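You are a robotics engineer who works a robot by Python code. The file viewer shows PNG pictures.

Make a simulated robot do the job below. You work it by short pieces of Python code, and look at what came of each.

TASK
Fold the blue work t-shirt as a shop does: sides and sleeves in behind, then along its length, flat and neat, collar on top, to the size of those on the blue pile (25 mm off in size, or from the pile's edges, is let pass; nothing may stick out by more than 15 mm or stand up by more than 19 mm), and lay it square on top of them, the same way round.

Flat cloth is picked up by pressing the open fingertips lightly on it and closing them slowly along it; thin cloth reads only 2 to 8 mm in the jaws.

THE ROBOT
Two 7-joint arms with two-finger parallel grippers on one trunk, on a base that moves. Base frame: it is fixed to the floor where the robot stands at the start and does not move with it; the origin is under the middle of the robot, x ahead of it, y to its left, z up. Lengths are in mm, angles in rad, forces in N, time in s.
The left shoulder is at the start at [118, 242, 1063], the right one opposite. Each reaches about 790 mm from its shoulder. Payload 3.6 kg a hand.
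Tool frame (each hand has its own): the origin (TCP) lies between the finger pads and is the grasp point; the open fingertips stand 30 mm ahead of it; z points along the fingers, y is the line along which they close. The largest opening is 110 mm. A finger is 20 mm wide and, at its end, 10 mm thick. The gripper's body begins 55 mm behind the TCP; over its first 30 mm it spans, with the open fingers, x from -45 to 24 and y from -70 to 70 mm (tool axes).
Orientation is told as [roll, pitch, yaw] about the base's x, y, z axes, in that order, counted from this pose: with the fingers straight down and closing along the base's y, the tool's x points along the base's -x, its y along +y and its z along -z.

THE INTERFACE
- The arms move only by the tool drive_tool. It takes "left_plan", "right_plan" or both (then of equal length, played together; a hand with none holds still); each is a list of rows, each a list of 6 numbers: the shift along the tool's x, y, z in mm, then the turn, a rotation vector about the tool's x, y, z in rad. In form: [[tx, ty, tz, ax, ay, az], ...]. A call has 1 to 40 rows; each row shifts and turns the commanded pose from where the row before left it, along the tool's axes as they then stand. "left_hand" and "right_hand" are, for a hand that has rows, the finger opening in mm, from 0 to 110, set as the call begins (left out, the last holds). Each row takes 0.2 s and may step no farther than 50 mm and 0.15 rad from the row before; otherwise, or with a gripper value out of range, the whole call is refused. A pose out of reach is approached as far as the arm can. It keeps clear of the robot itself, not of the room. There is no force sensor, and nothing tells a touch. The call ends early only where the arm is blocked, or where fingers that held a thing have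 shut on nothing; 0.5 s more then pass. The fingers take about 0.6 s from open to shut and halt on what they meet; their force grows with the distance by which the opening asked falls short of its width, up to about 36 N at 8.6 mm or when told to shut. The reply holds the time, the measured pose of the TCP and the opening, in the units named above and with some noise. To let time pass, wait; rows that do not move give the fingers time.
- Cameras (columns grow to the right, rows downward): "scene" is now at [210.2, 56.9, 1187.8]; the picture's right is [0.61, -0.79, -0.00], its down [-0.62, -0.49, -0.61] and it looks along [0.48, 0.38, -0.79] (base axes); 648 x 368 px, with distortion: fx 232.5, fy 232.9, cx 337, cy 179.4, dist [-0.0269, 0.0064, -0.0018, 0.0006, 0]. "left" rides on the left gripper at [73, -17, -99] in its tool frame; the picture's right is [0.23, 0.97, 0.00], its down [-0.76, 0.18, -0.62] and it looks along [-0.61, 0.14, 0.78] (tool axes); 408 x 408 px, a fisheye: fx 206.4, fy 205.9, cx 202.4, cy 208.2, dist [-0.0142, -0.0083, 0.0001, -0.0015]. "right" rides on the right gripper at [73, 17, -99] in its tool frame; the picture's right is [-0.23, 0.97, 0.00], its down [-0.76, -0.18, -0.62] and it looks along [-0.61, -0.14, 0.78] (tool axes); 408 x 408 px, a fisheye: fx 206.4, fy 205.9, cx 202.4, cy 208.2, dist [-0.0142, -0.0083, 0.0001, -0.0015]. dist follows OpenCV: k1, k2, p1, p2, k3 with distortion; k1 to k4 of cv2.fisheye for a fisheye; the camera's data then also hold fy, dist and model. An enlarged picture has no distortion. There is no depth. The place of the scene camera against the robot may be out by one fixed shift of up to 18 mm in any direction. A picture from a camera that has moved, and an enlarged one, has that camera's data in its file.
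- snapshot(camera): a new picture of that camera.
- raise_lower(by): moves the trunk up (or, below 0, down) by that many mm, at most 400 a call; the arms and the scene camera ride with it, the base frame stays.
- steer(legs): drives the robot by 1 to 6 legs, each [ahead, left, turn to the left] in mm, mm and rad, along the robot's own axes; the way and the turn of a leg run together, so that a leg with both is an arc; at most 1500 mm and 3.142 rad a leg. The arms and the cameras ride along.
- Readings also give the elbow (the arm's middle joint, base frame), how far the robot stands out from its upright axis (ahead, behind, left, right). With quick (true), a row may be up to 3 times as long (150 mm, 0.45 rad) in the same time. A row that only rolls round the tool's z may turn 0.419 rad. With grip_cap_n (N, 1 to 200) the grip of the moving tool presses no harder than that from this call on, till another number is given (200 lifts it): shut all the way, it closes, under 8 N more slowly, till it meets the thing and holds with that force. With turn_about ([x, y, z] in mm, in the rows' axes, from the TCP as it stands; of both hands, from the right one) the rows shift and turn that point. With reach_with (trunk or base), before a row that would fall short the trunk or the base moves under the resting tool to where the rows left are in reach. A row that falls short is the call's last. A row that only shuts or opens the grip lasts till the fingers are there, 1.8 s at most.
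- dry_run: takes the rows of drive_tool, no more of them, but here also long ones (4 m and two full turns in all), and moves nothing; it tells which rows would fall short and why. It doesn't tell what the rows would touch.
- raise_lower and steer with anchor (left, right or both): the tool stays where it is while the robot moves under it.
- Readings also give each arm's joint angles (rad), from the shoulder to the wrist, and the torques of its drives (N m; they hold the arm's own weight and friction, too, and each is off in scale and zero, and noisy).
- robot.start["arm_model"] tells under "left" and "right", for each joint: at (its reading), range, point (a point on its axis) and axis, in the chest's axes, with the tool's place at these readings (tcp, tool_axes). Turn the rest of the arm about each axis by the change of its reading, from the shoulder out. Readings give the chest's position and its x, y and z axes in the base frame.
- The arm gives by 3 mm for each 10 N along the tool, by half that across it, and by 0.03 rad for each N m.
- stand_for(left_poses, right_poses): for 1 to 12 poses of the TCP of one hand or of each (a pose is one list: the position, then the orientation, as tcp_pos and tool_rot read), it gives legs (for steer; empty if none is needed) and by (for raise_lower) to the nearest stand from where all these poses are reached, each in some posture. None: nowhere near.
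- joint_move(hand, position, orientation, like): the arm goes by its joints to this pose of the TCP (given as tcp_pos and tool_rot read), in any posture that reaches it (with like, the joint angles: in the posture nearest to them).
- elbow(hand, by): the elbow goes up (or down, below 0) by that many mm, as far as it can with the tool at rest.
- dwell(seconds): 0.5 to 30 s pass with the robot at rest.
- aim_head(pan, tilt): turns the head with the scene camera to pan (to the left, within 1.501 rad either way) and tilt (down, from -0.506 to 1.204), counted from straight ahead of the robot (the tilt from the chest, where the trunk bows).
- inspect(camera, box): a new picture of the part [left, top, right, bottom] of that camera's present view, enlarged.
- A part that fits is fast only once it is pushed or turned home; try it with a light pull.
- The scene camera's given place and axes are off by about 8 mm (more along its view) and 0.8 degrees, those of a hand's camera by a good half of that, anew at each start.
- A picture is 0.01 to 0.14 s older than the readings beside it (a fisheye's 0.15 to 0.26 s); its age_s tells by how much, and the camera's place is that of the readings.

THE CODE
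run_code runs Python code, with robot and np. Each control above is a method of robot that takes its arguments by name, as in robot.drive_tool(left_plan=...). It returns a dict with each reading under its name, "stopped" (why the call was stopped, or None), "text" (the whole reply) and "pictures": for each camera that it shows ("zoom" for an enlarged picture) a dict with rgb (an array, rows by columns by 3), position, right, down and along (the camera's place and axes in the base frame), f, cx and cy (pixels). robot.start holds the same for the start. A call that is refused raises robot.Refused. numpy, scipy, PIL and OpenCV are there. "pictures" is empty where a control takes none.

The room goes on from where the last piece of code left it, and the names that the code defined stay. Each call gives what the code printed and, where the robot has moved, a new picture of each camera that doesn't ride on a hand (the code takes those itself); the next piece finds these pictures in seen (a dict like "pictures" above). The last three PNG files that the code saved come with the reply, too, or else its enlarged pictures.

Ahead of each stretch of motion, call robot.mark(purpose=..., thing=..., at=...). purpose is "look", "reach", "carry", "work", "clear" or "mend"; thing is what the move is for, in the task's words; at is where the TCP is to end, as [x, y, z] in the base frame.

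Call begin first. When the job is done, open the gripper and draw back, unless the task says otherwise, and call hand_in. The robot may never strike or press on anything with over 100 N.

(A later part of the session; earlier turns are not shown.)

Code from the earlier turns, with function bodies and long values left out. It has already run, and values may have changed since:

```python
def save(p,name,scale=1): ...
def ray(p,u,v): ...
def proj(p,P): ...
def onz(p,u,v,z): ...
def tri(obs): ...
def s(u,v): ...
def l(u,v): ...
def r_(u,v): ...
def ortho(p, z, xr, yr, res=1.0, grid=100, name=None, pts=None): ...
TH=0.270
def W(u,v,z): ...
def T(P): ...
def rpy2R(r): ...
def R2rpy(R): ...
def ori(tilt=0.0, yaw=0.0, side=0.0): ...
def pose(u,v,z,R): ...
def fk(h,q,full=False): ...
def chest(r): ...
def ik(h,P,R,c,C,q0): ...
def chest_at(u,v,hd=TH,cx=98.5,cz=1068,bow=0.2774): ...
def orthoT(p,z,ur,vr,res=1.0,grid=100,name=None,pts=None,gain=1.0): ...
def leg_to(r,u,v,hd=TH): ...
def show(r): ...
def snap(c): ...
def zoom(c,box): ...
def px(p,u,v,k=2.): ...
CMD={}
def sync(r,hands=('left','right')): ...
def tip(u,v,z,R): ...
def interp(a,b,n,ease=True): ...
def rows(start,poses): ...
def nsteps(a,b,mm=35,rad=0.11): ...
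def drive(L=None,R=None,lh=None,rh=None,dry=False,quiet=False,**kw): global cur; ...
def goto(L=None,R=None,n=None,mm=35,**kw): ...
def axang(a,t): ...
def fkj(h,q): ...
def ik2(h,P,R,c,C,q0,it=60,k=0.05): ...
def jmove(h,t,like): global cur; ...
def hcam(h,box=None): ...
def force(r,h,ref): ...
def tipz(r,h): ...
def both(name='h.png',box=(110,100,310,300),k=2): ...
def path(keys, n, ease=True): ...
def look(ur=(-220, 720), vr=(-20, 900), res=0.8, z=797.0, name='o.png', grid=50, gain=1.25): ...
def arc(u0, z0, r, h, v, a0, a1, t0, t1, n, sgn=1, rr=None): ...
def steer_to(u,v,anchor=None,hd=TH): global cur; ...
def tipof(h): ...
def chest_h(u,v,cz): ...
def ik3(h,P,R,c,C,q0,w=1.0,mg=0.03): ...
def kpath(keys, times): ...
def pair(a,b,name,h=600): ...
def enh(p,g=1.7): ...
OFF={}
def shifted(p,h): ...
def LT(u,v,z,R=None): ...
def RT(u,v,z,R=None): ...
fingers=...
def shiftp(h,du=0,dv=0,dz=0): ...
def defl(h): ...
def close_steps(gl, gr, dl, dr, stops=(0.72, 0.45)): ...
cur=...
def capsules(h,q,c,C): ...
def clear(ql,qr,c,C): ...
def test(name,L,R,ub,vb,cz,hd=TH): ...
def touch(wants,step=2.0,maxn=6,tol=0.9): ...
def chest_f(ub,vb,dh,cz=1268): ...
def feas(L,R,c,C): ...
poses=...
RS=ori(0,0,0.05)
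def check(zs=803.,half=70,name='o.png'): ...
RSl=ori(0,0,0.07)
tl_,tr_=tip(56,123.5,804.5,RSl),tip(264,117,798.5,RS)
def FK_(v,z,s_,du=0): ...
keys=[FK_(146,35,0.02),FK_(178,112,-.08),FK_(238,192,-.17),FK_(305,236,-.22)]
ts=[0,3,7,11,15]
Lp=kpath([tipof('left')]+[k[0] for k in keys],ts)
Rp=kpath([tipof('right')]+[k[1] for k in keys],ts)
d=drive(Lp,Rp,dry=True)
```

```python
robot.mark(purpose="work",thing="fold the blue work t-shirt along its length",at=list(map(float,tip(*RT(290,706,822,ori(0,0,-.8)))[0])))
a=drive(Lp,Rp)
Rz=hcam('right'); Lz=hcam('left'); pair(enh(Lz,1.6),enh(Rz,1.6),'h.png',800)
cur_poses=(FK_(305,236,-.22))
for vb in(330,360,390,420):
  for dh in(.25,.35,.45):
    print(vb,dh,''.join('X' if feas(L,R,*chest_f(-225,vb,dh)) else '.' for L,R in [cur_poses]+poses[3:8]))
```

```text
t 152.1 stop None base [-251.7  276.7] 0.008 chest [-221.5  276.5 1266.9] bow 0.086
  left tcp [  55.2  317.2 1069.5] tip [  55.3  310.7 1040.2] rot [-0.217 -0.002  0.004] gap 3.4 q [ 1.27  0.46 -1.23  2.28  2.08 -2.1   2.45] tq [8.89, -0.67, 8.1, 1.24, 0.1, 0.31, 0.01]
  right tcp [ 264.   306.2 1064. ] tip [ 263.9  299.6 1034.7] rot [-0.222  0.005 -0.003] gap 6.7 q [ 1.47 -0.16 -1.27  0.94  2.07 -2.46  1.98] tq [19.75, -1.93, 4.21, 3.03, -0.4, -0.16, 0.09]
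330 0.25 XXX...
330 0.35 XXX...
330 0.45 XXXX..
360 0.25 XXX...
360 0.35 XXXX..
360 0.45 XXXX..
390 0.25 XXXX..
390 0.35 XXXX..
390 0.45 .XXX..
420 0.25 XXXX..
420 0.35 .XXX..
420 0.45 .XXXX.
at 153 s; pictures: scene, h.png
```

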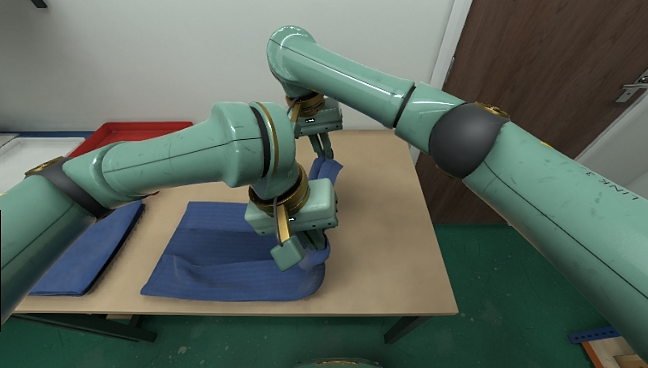

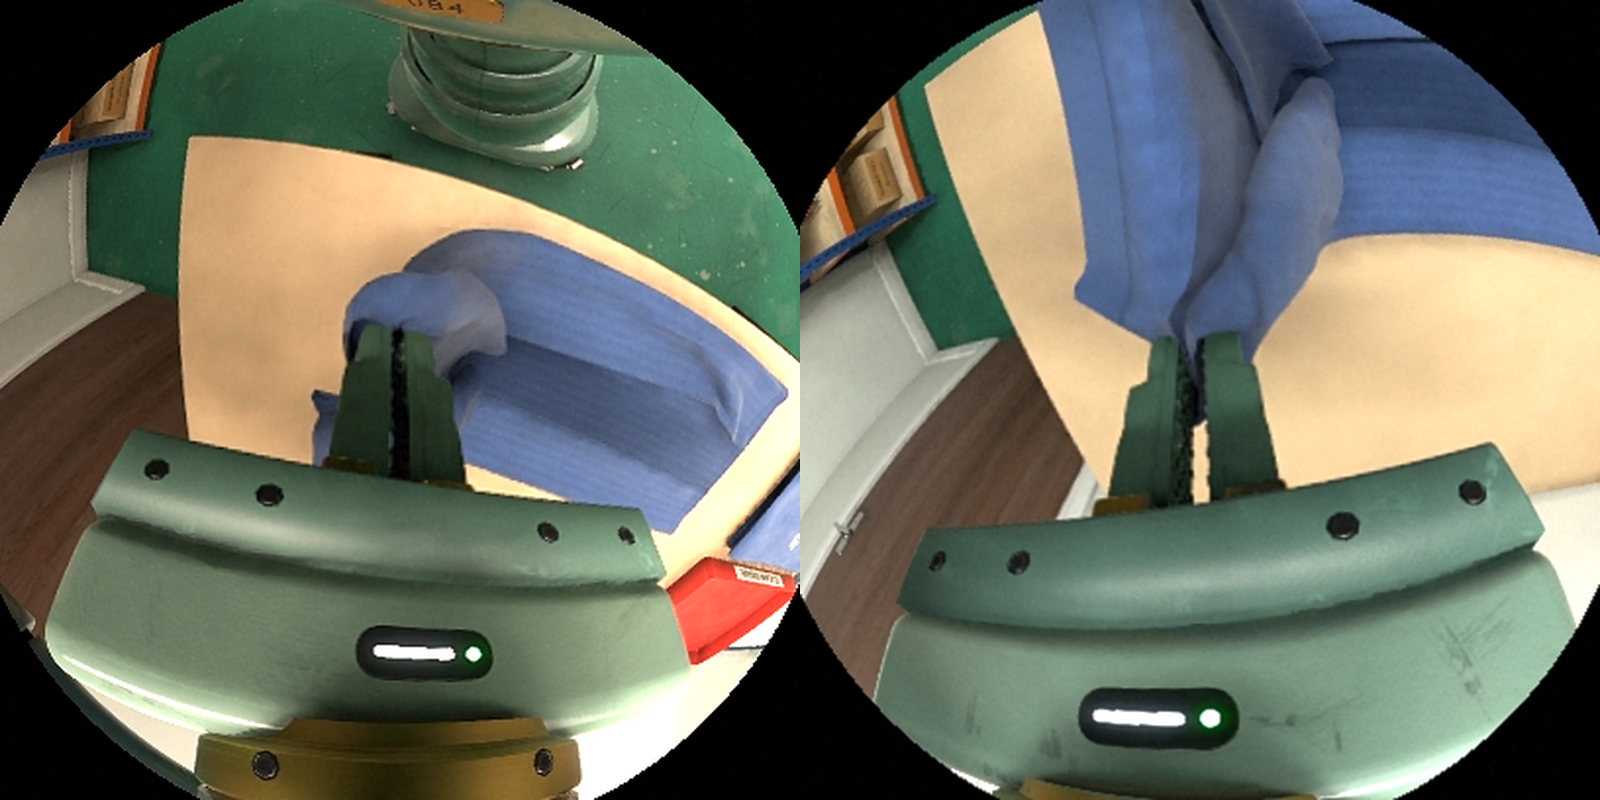

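```python
steer_to(-245,385,'both',hd=TH+0.33)
keys=[FK_(365,262,-.29,1),FK_(425,270,-.36,2)]
ts=[0,3,6]
Lp=kpath([tipof('left')]+[k[0] for k in keys],ts); Rp=kpath([tipof('right')]+[k[1] for k in keys],ts)
d=drive(Lp,Rp,dry=True)
if 'every row' in d['text']:
    a=drive(Lp,Rp)
    Rz=hcam('right'); Lz=hcam('left'); pair(enh(Lz,1.6),enh(Rz,1.6),'h.png',800)
    Zf=look(ur=(-30,420),vr=(250,900),z=802.)
    i1=orthoT(shifted(Lz,'left'),804.,(-20,400),(300,850),0.7,grid=50,gain=1.6); i2=orthoT(shifted(Rz,'right'),804.,(-20,400),(300,850),0.7,grid=50,gain=1.6); pair(i1,i2,'o2.png',600)
```

```text
t 156.9 stop None base [-250.2  380.5] 0.327 chest [-216.3  392.4 1268. ] bow 0.085
  left tcp [  54.8  314.  1069.4] tip [  54.7  307.5 1040.1] rot [-0.218  0.002 -0.003] gap 3.4 q [ 1.27 -0.22 -1.34  1.76  1.98 -2.13  2.28] tq [8.51, -5.41, 8.64, 1.65, 0.17, 0.25, -0.03]
  right tcp [ 263.3  302.8 1063.8] tip [ 263.3  296.3 1034.5] rot [-0.218  0.     0.002] gap 6.7 q [ 1.44  0.73 -1.34  1.79  2.32 -2.44  2.28] tq [17.28, 0.95, 5.7, 1.25, -0.27, -0.12, 0.1]
every row is in reach
t 158.7 stop None base [-250.2  380.5] 0.327 chest [-216.   392.1 1268.1] bow 0.085
  left tcp [  58.3  440.7 1101.3] tip [  58.2  430.2 1073.2] rot [-0.358  0.002  0.001] gap 3.4 q [ 1.23  0.21 -1.13  2.08  2.13 -2.12  2.15] tq [8.94, -1.98, 8.2, 1.14, 0.07, 0.38, -0.05]
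  right tcp [ 265.6  430.2 1097.3] tip [ 265.6  419.7 1069.2] rot [-0.356 -0.002  0.002] gap 6.7 q [ 1.71  0.26 -1.63  1.34  2.5  -2.42  2.32] tq [19.25, 0.91, 5.58, 0.35, -0.32, -0.09, 0.07]
at 161 s; pictures: scene, h.png, o.png, o2.png
```

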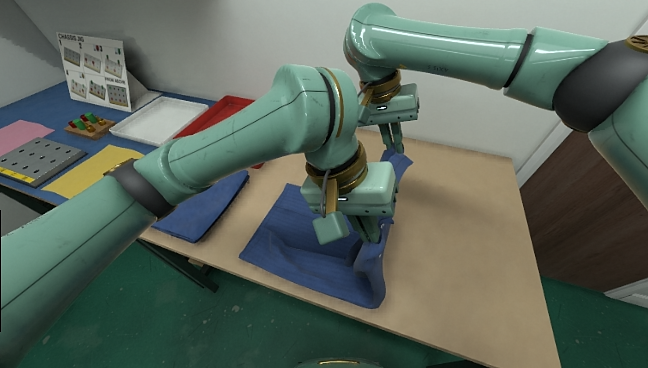

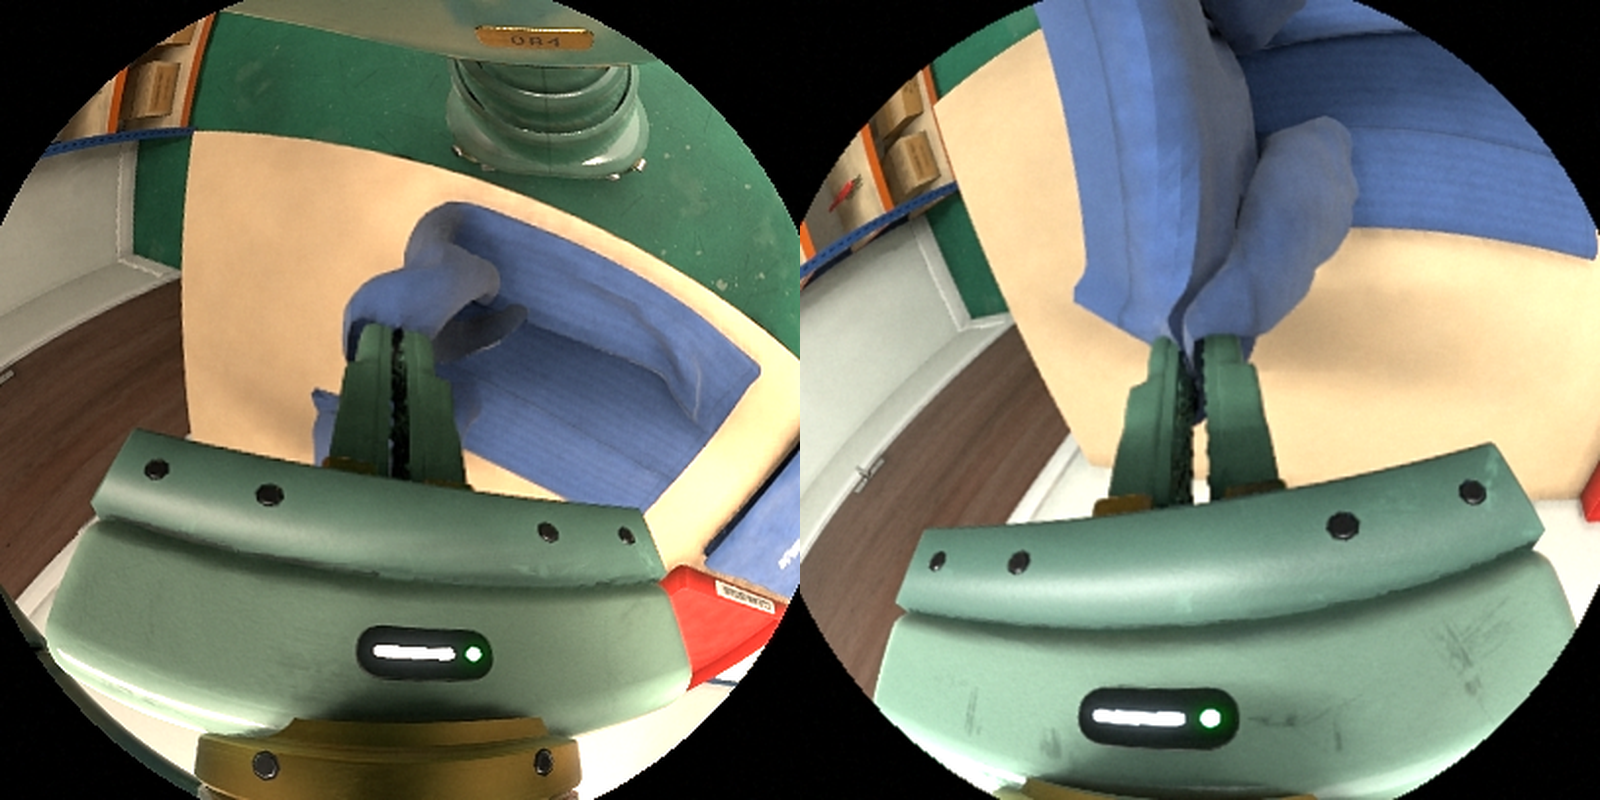

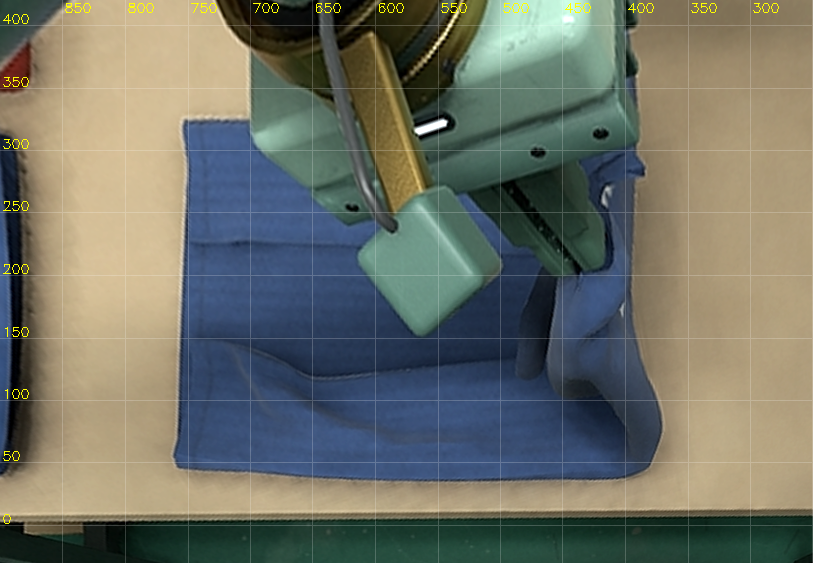

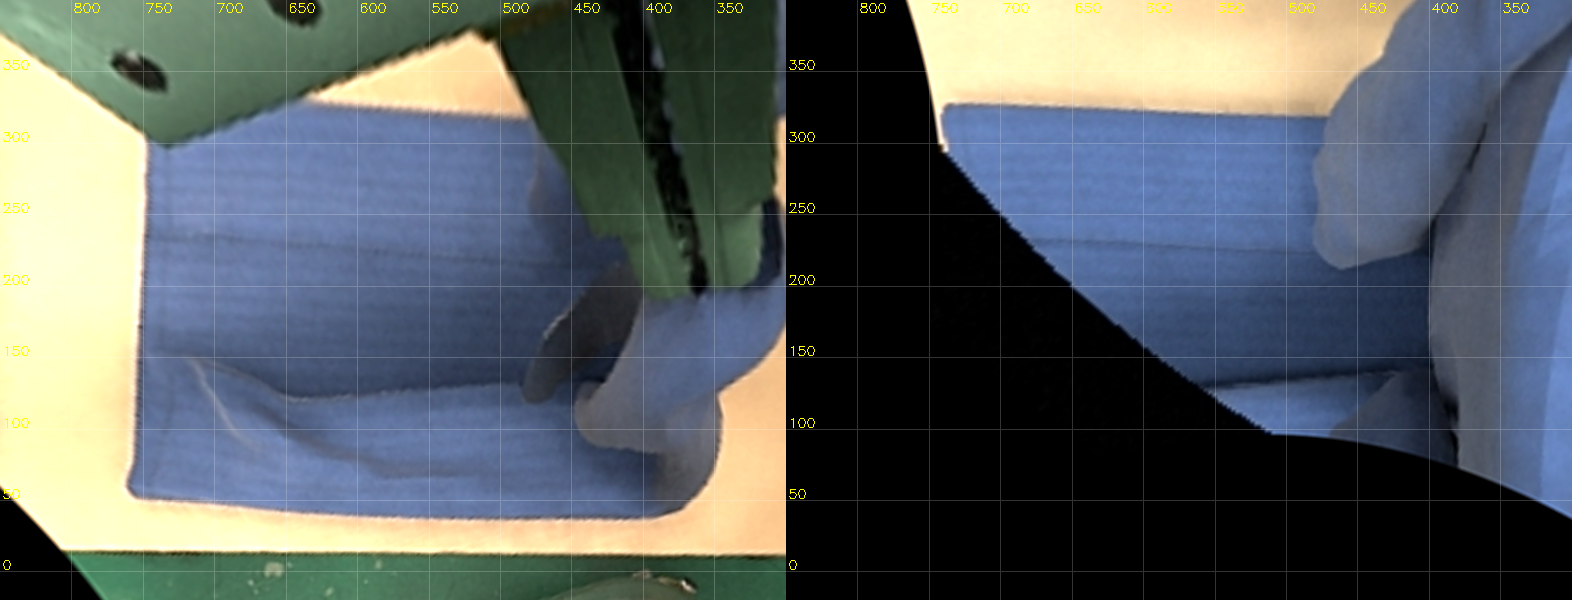

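```python
def FK2(v,z,s_,du=0,dv=0): return LT(68+du,v+dv,801+z,ori(0,0,s_)),RT(286+du,v-dv,801+z,ori(0,0,s_))
keys=[FK2(470,275,-.38,3,2),FK2(528,226,-.42,4,3)]
ts=[0,3,7]
Lp=kpath([tipof('left')]+[k[0] for k in keys],ts); Rp=kpath([tipof('right')]+[k[1] for k in keys],ts)
d=drive(Lp,Rp,dry=True)
if 'every row' in d['text']:
    a=drive(Lp,Rp)
    Rz=hcam('right'); Lz=hcam('left'); pair(enh(Lz,1.6),enh(Rz,1.6),'h.png',800)
    Zf=look(ur=(-30,420),vr=(250,900),z=806.); save({'rgb':enh(Zf,1.5)},'z1.png',1.7)
```

```text
every row is in reach
t 162.9 stop None base [-250.2  380.5] 0.327 chest [-216.   392.  1267.8] bow 0.085
  left tcp [  60.4  547.8 1056.5] tip [  60.4  535.7 1029. ] rot [-0.415  0.    -0.005] gap 3.4 q [ 0.96  0.52 -0.92  2.15  2.12 -2.13  1.81] tq [8.87, -0.3, 6.84, 2.23, 0.21, 0.29, 0.02]
  right tcp [ 268.6  531.6 1052.1] tip [ 268.6  519.5 1024.7] rot [-0.417  0.    -0.001] gap 6.7 q [ 1.6  -0.22 -1.63  0.63  2.33 -2.4   2.07] tq [20.99, 0.24, 3.25, 0.66, -0.43, -0.15, 0.09]
at 165 s; pictures: scene, h.png, o.png, z1.png
```

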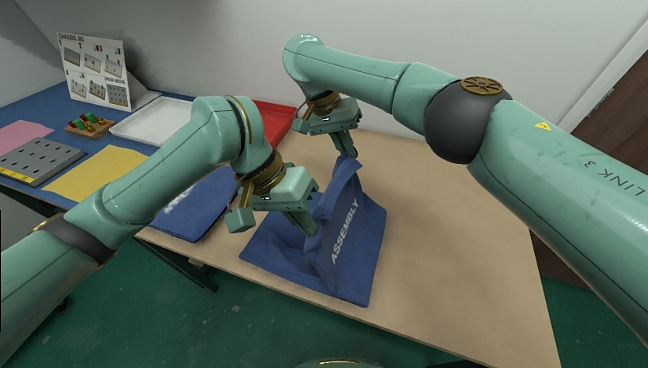

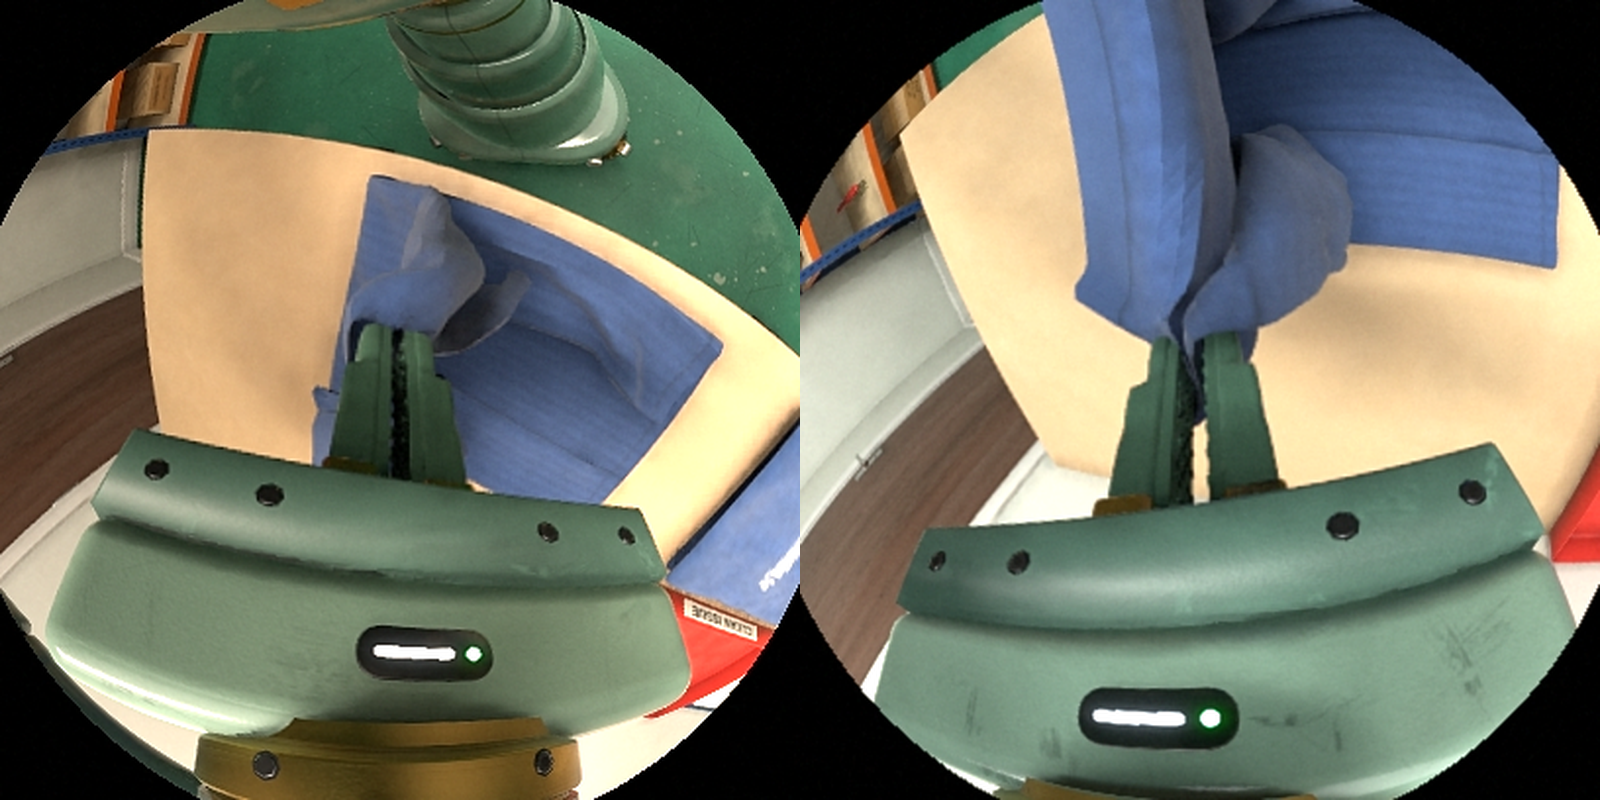

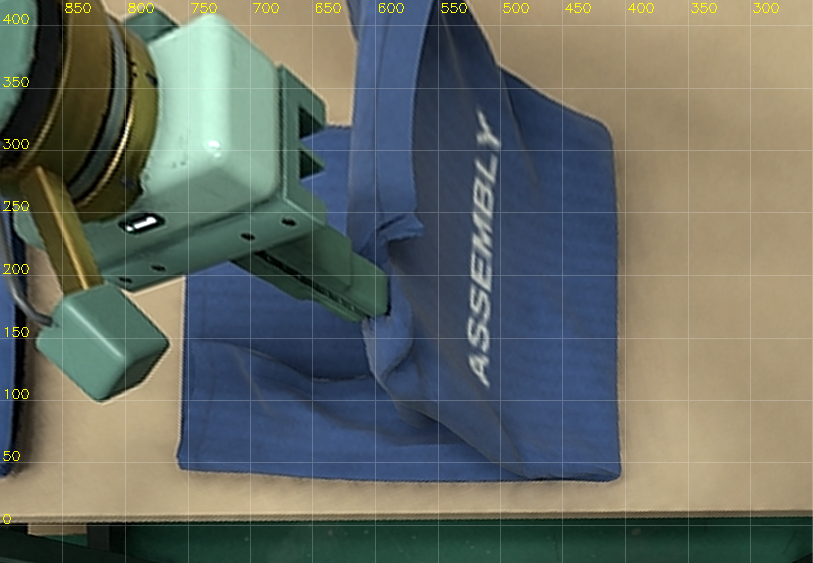

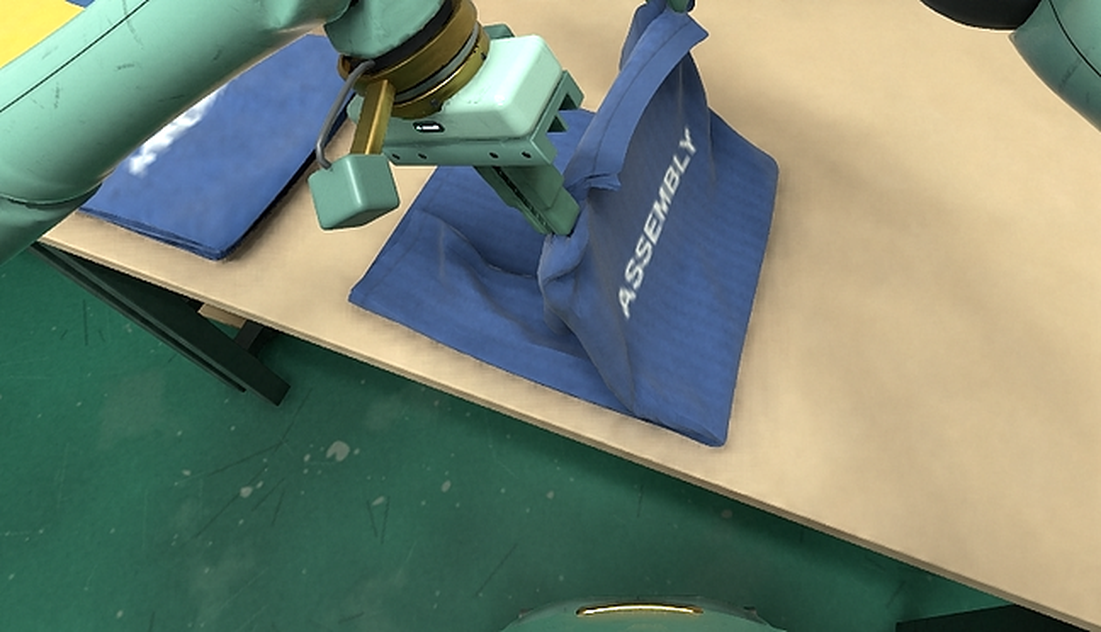

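```python
L_,R_=FK2(523,283,-.42,4,3)
d=goto(tip(*L_),tip(*R_),n=4,dry=True)
if 'every row' in d['text']:
    a=goto(tip(*L_),tip(*R_),n=4)
    Zf=look(ur=(-30,420),vr=(250,900),z=806.); save({'rgb':enh(Zf,1.5)},'z1.png',1.7)
```

```text
every row is in reach
t 165.9 stop None base [-250.2  380.5] 0.327 chest [-216.2  392.7 1267.9] bow 0.085
  left tcp [  59.8  543.7 1114.1] tip [  59.8  531.6 1086.6] rot [-0.415 -0.002 -0.001] gap 3.4 q [ 1.16  0.51 -0.93  2.16  2.29 -2.13  1.93] tq [9.01, -0.73, 7.41, 0.69, 0.23, 0.41, -0.06]
  right tcp [ 268.1  527.6 1109.3] tip [ 268.2  515.5 1081.8] rot [-0.415 -0.002 -0.003] gap 6.7 q [ 1.72 -0.18 -1.66  0.7   2.54 -2.53  2.19] tq [20.43, 0.58, 3.16, -0.47, -0.23, -0.28, 0.04]
at 167 s; pictures: scene, o.png, z1.png
```

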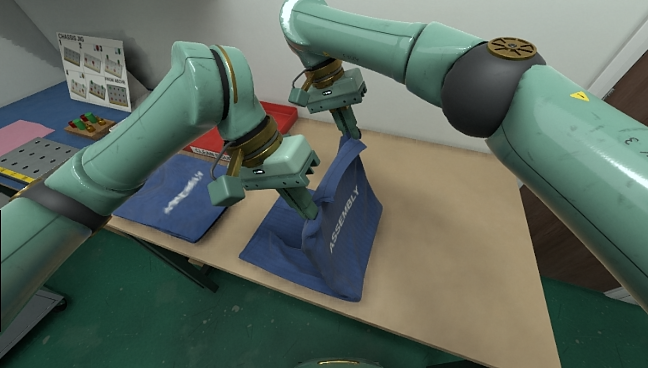

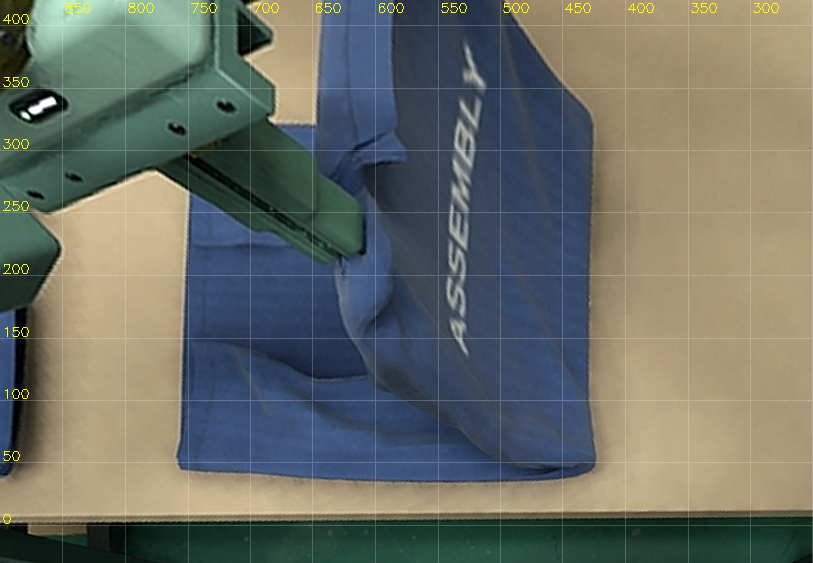

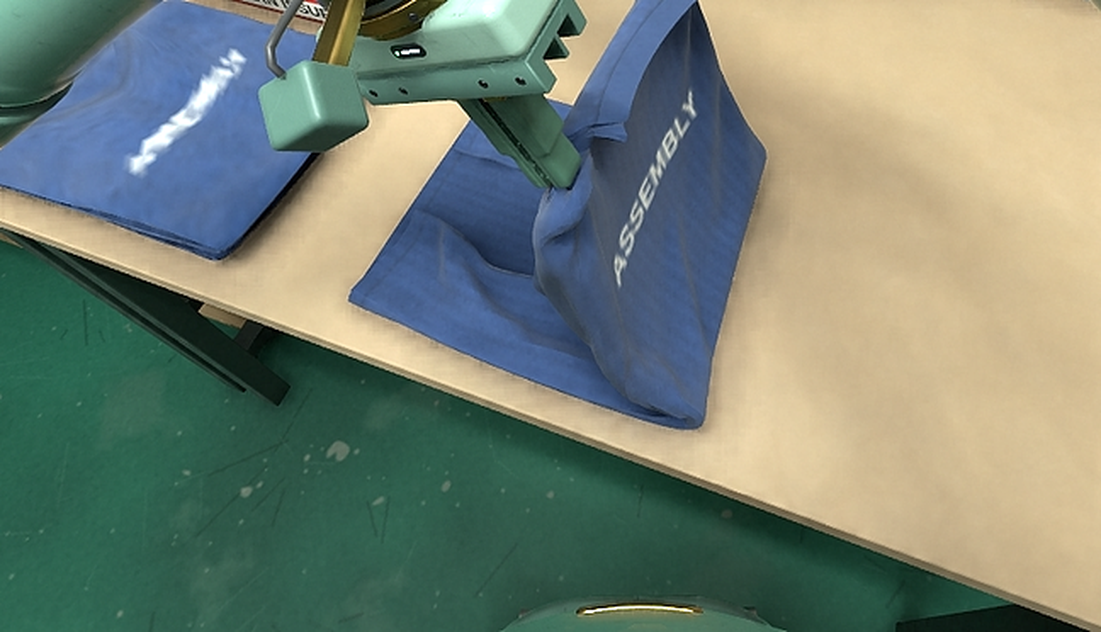

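```python
FP2=[(523,283,-.42),(565,240,-.48),(610,182,-.56),(665,105,-.66),(714,24,-.75)]
poses2=[FK2(v,z,s_,4+i*1.7,3) for i,(v,z,s_) in enumerate(FP2)]+[(LT(75,730,812),RT(293,730,812))]
for ub in(-235,-215):
  for dh in(.2,.35,.5):
    print(ub,dh,[ (vb,''.join('X' if feas(L,R,*chest_f(ub,vb,dh)) else '.' for L,R in poses2)) for vb in(600,640,680,720,760)])
```

```text
-235 0.2 [(600, 'XXX...'), (640, 'XXX..X'), (680, 'XXXX.X'), (720, 'XXXX.X'), (760, '.XXX.X')]
-235 0.35 [(600, 'XXXX.X'), (640, 'XXXX.X'), (680, '.XXX.X'), (720, '.XXXXX'), (760, '..XXXX')]
-235 0.5 [(600, 'XXXX.X'), (640, '.XXX.X'), (680, '.XXXXX'), (720, '..XXXX'), (760, '...XX.')]
-215 0.2 [(600, 'XXX..X'), (640, 'XXXX.X'), (680, 'XXXX.X'), (720, '.XXX.X'), (760, '.XXXXX')]
-215 0.35 [(600, 'XXXX.X'), (640, 'XXXX.X'), (680, '.XXX.X'), (720, '.XXXXX'), (760, '..XXXX')]
-215 0.5 [(600, 'XXXX.X'), (640, '.XXX.X'), (680, '.XXXXX'), (720, '..XXXX'), (760, '...XXX')]
at 167 s; pictures: none, as the robot has not moved
```

```python
L_,R_=FK2(552,254,-.42,5,3)
d=goto(tip(*L_),tip(*R_),n=3,dry=True)
print(feas(L_,R_,*chest_f(-228,700,.38)))
if 'every row' in d['text']:
    a=goto(tip(*L_),tip(*R_),n=3,quiet=True)
    steer_to(-228,705,'both',hd=TH+0.38)
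    keys=[FK2(606,188,-.55,7,3),FK2(655,120,-.65,9,3),FK2(692,55,-.73,11,3)]
    ts=[0,4,8,12]
    Lp=kpath([tipof('left')]+[k[0] for k in keys],ts); Rp=kpath([tipof('right')]+[k[1] for k in keys],ts)
    d=drive(Lp,Rp,dry=True)
    Rz=hcam('right'); Lz=hcam('left'); pair(enh(Lz,1.6),enh(Rz,1.6),'h.png',800)
```

```text
right hand would fall short: row 3 (row 3: joint 2 at its end (1 is at the shoulder); short by 5.0 mm and 0.0 rad; the last pose is in reach with the trunk moved by -50.0 mm; with reach_with the robot looks for a place from which the rows are in reach)
False
at 167 s; pictures: scene
```

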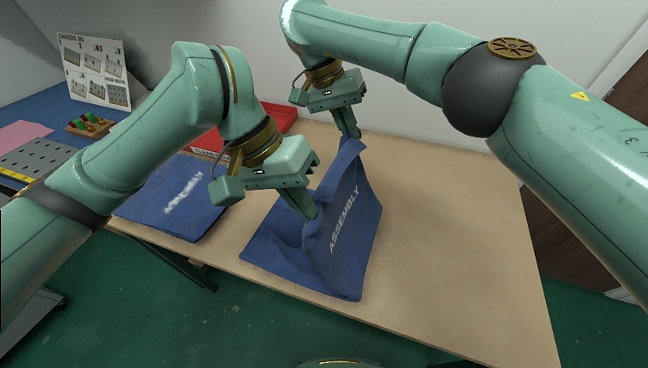

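```python
steer_to(-228,635,'both',hd=TH+0.33)
keys=[FK2(565,240,-.48,5.5,3),FK2(612,180,-.56,7,3),FK2(660,112,-.64,9,3)]
ts=[0,3,7,11]
Lp=kpath([tipof('left')]+[k[0] for k in keys],ts); Rp=kpath([tipof('right')]+[k[1] for k in keys],ts)
d=drive(Lp,Rp,dry=True)
if 'every row' in d['text']:
    a=drive(Lp,Rp)
    Rz=hcam('right'); Lz=hcam('left'); pair(enh(Lz,1.6),enh(Rz,1.6),'h.png',800)
    Zf=look(ur=(-30,420),vr=(350,950),z=806.,res=0.6); save({'rgb':enh(Zf,1.5)},'z1.png',1.7)
```

```text
t 173.0 stop None base [-220.9  633.3] 0.326 chest [-191.6  649.  1268.3] bow 0.085
  left tcp [  60.9  545.7 1113.9] tip [  60.8  533.5 1086.5] rot [-0.421  0.002  0.001] gap 3.4 q [ 1.24 -0.23 -1.23  1.86  1.92 -2.03  2.28] tq [7.62, -5.24, 8.13, 1.92, 0.0, 0.41, -0.04]
  right tcp [ 268.8  529.1 1109.7] tip [ 268.7  516.8 1082.3] rot [-0.421  0.002 -0.001] gap 6.7 q [ 1.81  0.74 -1.72  1.85  2.57 -2.48  2.38] tq [16.59, -0.46, 5.33, -0.39, -0.17, -0.19, 0.1]
left hand would fall short: row 2, 3, 4, 5, 6, 7, 8, 9, 10, 11 (row 2: the arm would meet the robot's body; short by 15.0 mm and 0.017 rad; another posture of the arm reaches the last pose; with reach_with the robot looks for a place from which the rows are in reach)
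at 174 s; pictures: scene
```

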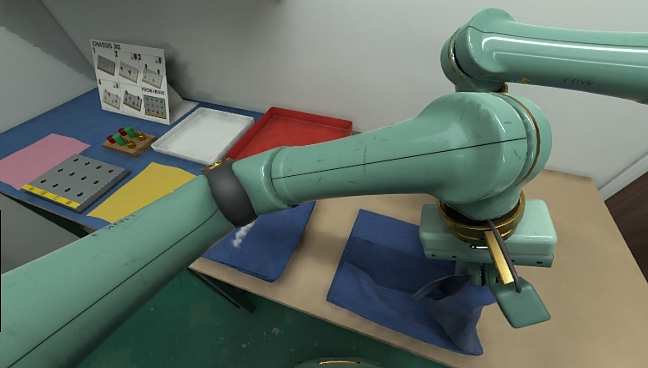

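```python
for ub,vb in((-255,650),(-265,650),(-265,670)):
    print(ub,vb,''.join('X' if feas(L,R,*chest_f(ub,vb,.33)) else '.' for L,R in poses2))
steer_to(-262,648,'both',hd=TH+0.33)
Lp=kpath([tipof('left')]+[k[0] for k in keys],ts); Rp=kpath([tipof('right')]+[k[1] for k in keys],ts)
d=drive(Lp,Rp,dry=True)
if 'every row' in d['text']:
    a=drive(Lp,Rp)
    Rz=hcam('right'); Lz=hcam('left'); pair(enh(Lz,1.6),enh(Rz,1.6),'h.png',800)
    Zf=look(ur=(-30,420),vr=(350,950),z=806.,res=0.6); save({'rgb':enh(Zf,1.5)},'z1.png',1.7)
```

```text
-255 650 XXXX.X
-265 650 XXXX.X
-265 670 XXXX.X
t 175.2 stop None base [-258.9  655.2] 0.324 chest [-231.4  663.1 1268.1] bow 0.085
  left tcp [  62.2  543.9 1113.5] tip [  62.2  531.6 1086.1] rot [-0.421  0.002  0.002] gap 3.4 q [ 1.25 -0.29 -1.2   1.66  1.9  -2.02  2.14] tq [8.12, -5.26, 8.15, 2.7, 0.09, 0.38, -0.01]
  right tcp [ 270.1  527.3 1109.5] tip [ 270.1  515.1 1082.1] rot [-0.421  0.004  0.001] gap 6.7 q [ 1.78  0.75 -1.68  1.71  2.52 -2.51  2.25] tq [17.1, 0.05, 5.62, 0.11, -0.3, -0.2, 0.1]
every row is in reach
t 179.1 stop None base [-258.9  655.2] 0.324 chest [-231.7  663.5 1267.6] bow 0.085
  left tcp [ 64.5 685.9 940.2] tip [ 64.5 668.1 916.1] rot [-0.639  0.     0.   ] gap 3.4 q [ 0.66  0.22 -1.03  1.85  1.57 -1.72  1.42] tq [7.99, -4.63, 5.35, 4.53, 0.38, 0.45, 0.01]
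  right tcp [272.7 670.1 935.3] tip [272.8 652.2 911.2] rot [-0.639 -0.004 -0.004] gap 6.6 q [ 1.4   0.09 -1.76  0.94  2.14 -2.35  2.1 ] tq [20.4, -0.16, 3.85, 1.09, -0.37, -0.32, 0.07]
at 181 s; pictures: scene, h.png, o.png, z1.png
```

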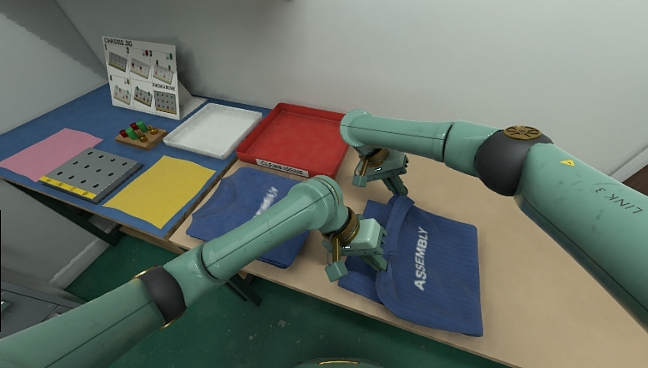

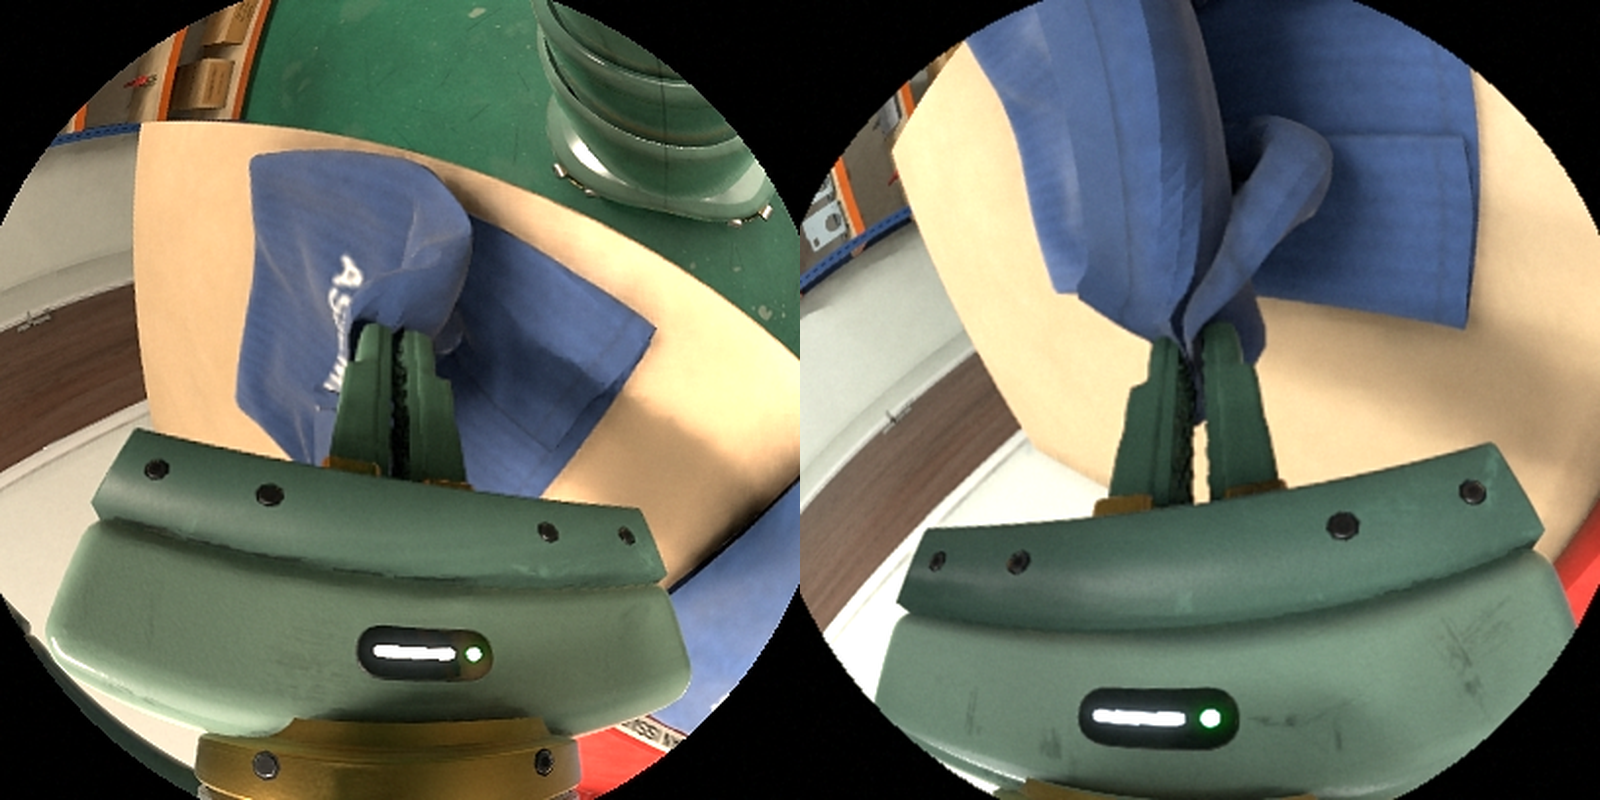

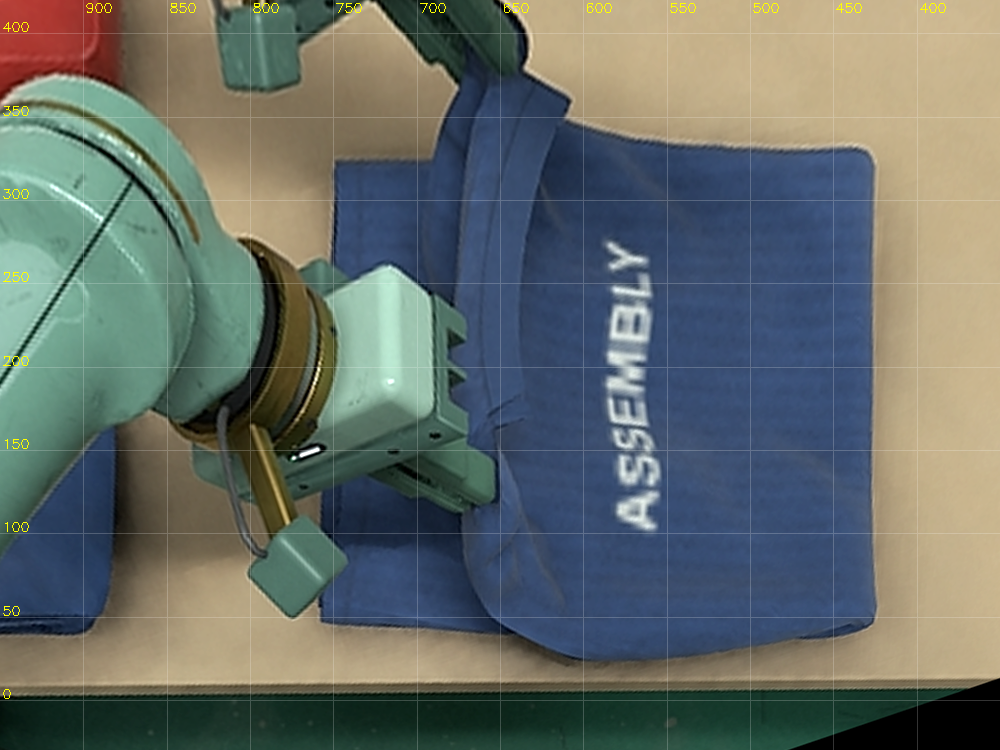

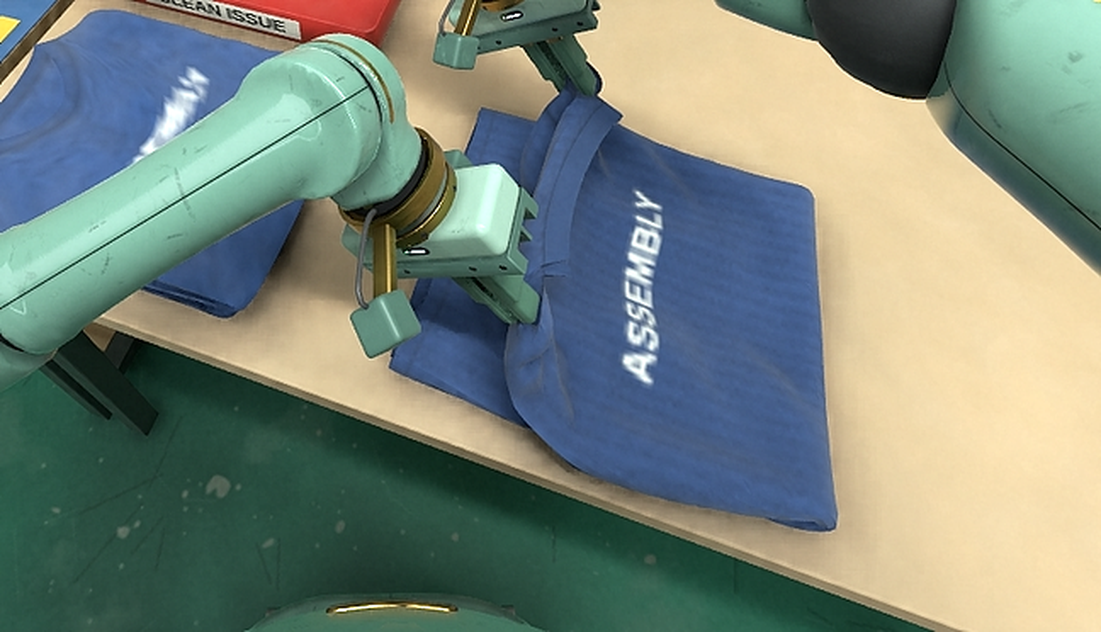

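```python
p3=[FK2(660,112,-.64,9,3),FK2(716,24,-.8,10,3),(LT(75,730,812),RT(293,730,812)),(LT(75,800,812),RT(293,800,812))]
for vb,dh in((790,.3),(820,.25),(850,.15),(880,0.0)):
    print(vb,dh,''.join('X' if feas(L,R,*chest_f(-245,vb,dh)) else '.' for L,R in p3))
steer_to(-245,800,'both',hd=TH+0.28)
keys=[FK2(690,68,-.73,10,3),FK2(710,30,-.8,10,3)]
ts=[0,4,8]
Lp=kpath([tipof('left')]+[k[0] for k in keys],ts); Rp=kpath([tipof('right')]+[k[1] for k in keys],ts)
d=drive(Lp,Rp,dry=True)
if 'every row' in d['text']:
    a=drive(Lp,Rp)
    Rz=hcam('right'); Lz=hcam('left'); pair(enh(Lz,1.6),enh(Rz,1.6),'h.png',800)
    Zf=look(ur=(-30,420),vr=(350,950),z=810.,res=0.6); save({'rgb':enh(Zf,1.5)},'z1.png',1.7)
```

```text
790 0.3 XXXX
820 0.25 XXXX
850 0.15 XXXX
880 0.0 X.XX
t 184.4 stop None base [-251.8  793.3] 0.285 chest [-218.8  802.3 1268.2] bow 0.085
  left tcp [ 63.6 681.8 940.3] tip [ 63.7 663.9 916.3] rot [-0.641 -0.004  0.001] gap 3.4 q [ 0.63 -0.11 -1.18  1.67  1.3  -1.65  1.58] tq [6.54, -8.65, 4.67, 5.23, 0.3, 0.53, -0.02]
  right tcp [272.2 666.7 935.1] tip [272.1 648.6 911.1] rot [-0.646  0.002  0.   ] gap 6.6 q [ 1.43  0.5  -1.81  1.45  2.07 -2.31  2.14] tq [18.25, 0.23, 4.94, 0.86, -0.29, -0.31, 0.08]
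every row is in reach
t 186.6 stop None base [-251.8  793.3] 0.285 chest [-219.2  802.4 1268.2] bow 0.085
  left tcp [ 65.7 739.5 854.8] tip [ 65.8 718.  833.9] rot [-0.799 -0.005 -0.001] gap 3.4 q [ 0.47  0.08 -1.08  1.57  1.33 -1.32  1.07] tq [6.17, -5.92, 4.29, 5.53, 0.42, 0.56, -0.04]
  right tcp [273.4 723.9 849.4] tip [273.3 702.4 828.5] rot [-0.801  0.005  0.   ] gap 6.6 q [ 1.22  0.1  -1.84  0.84  1.91 -2.25  1.97] tq [18.51, -1.51, 3.48, 0.66, -0.54, -0.28, 0.04]
at 190 s; pictures: scene, h.png, o.png, z1.png
```

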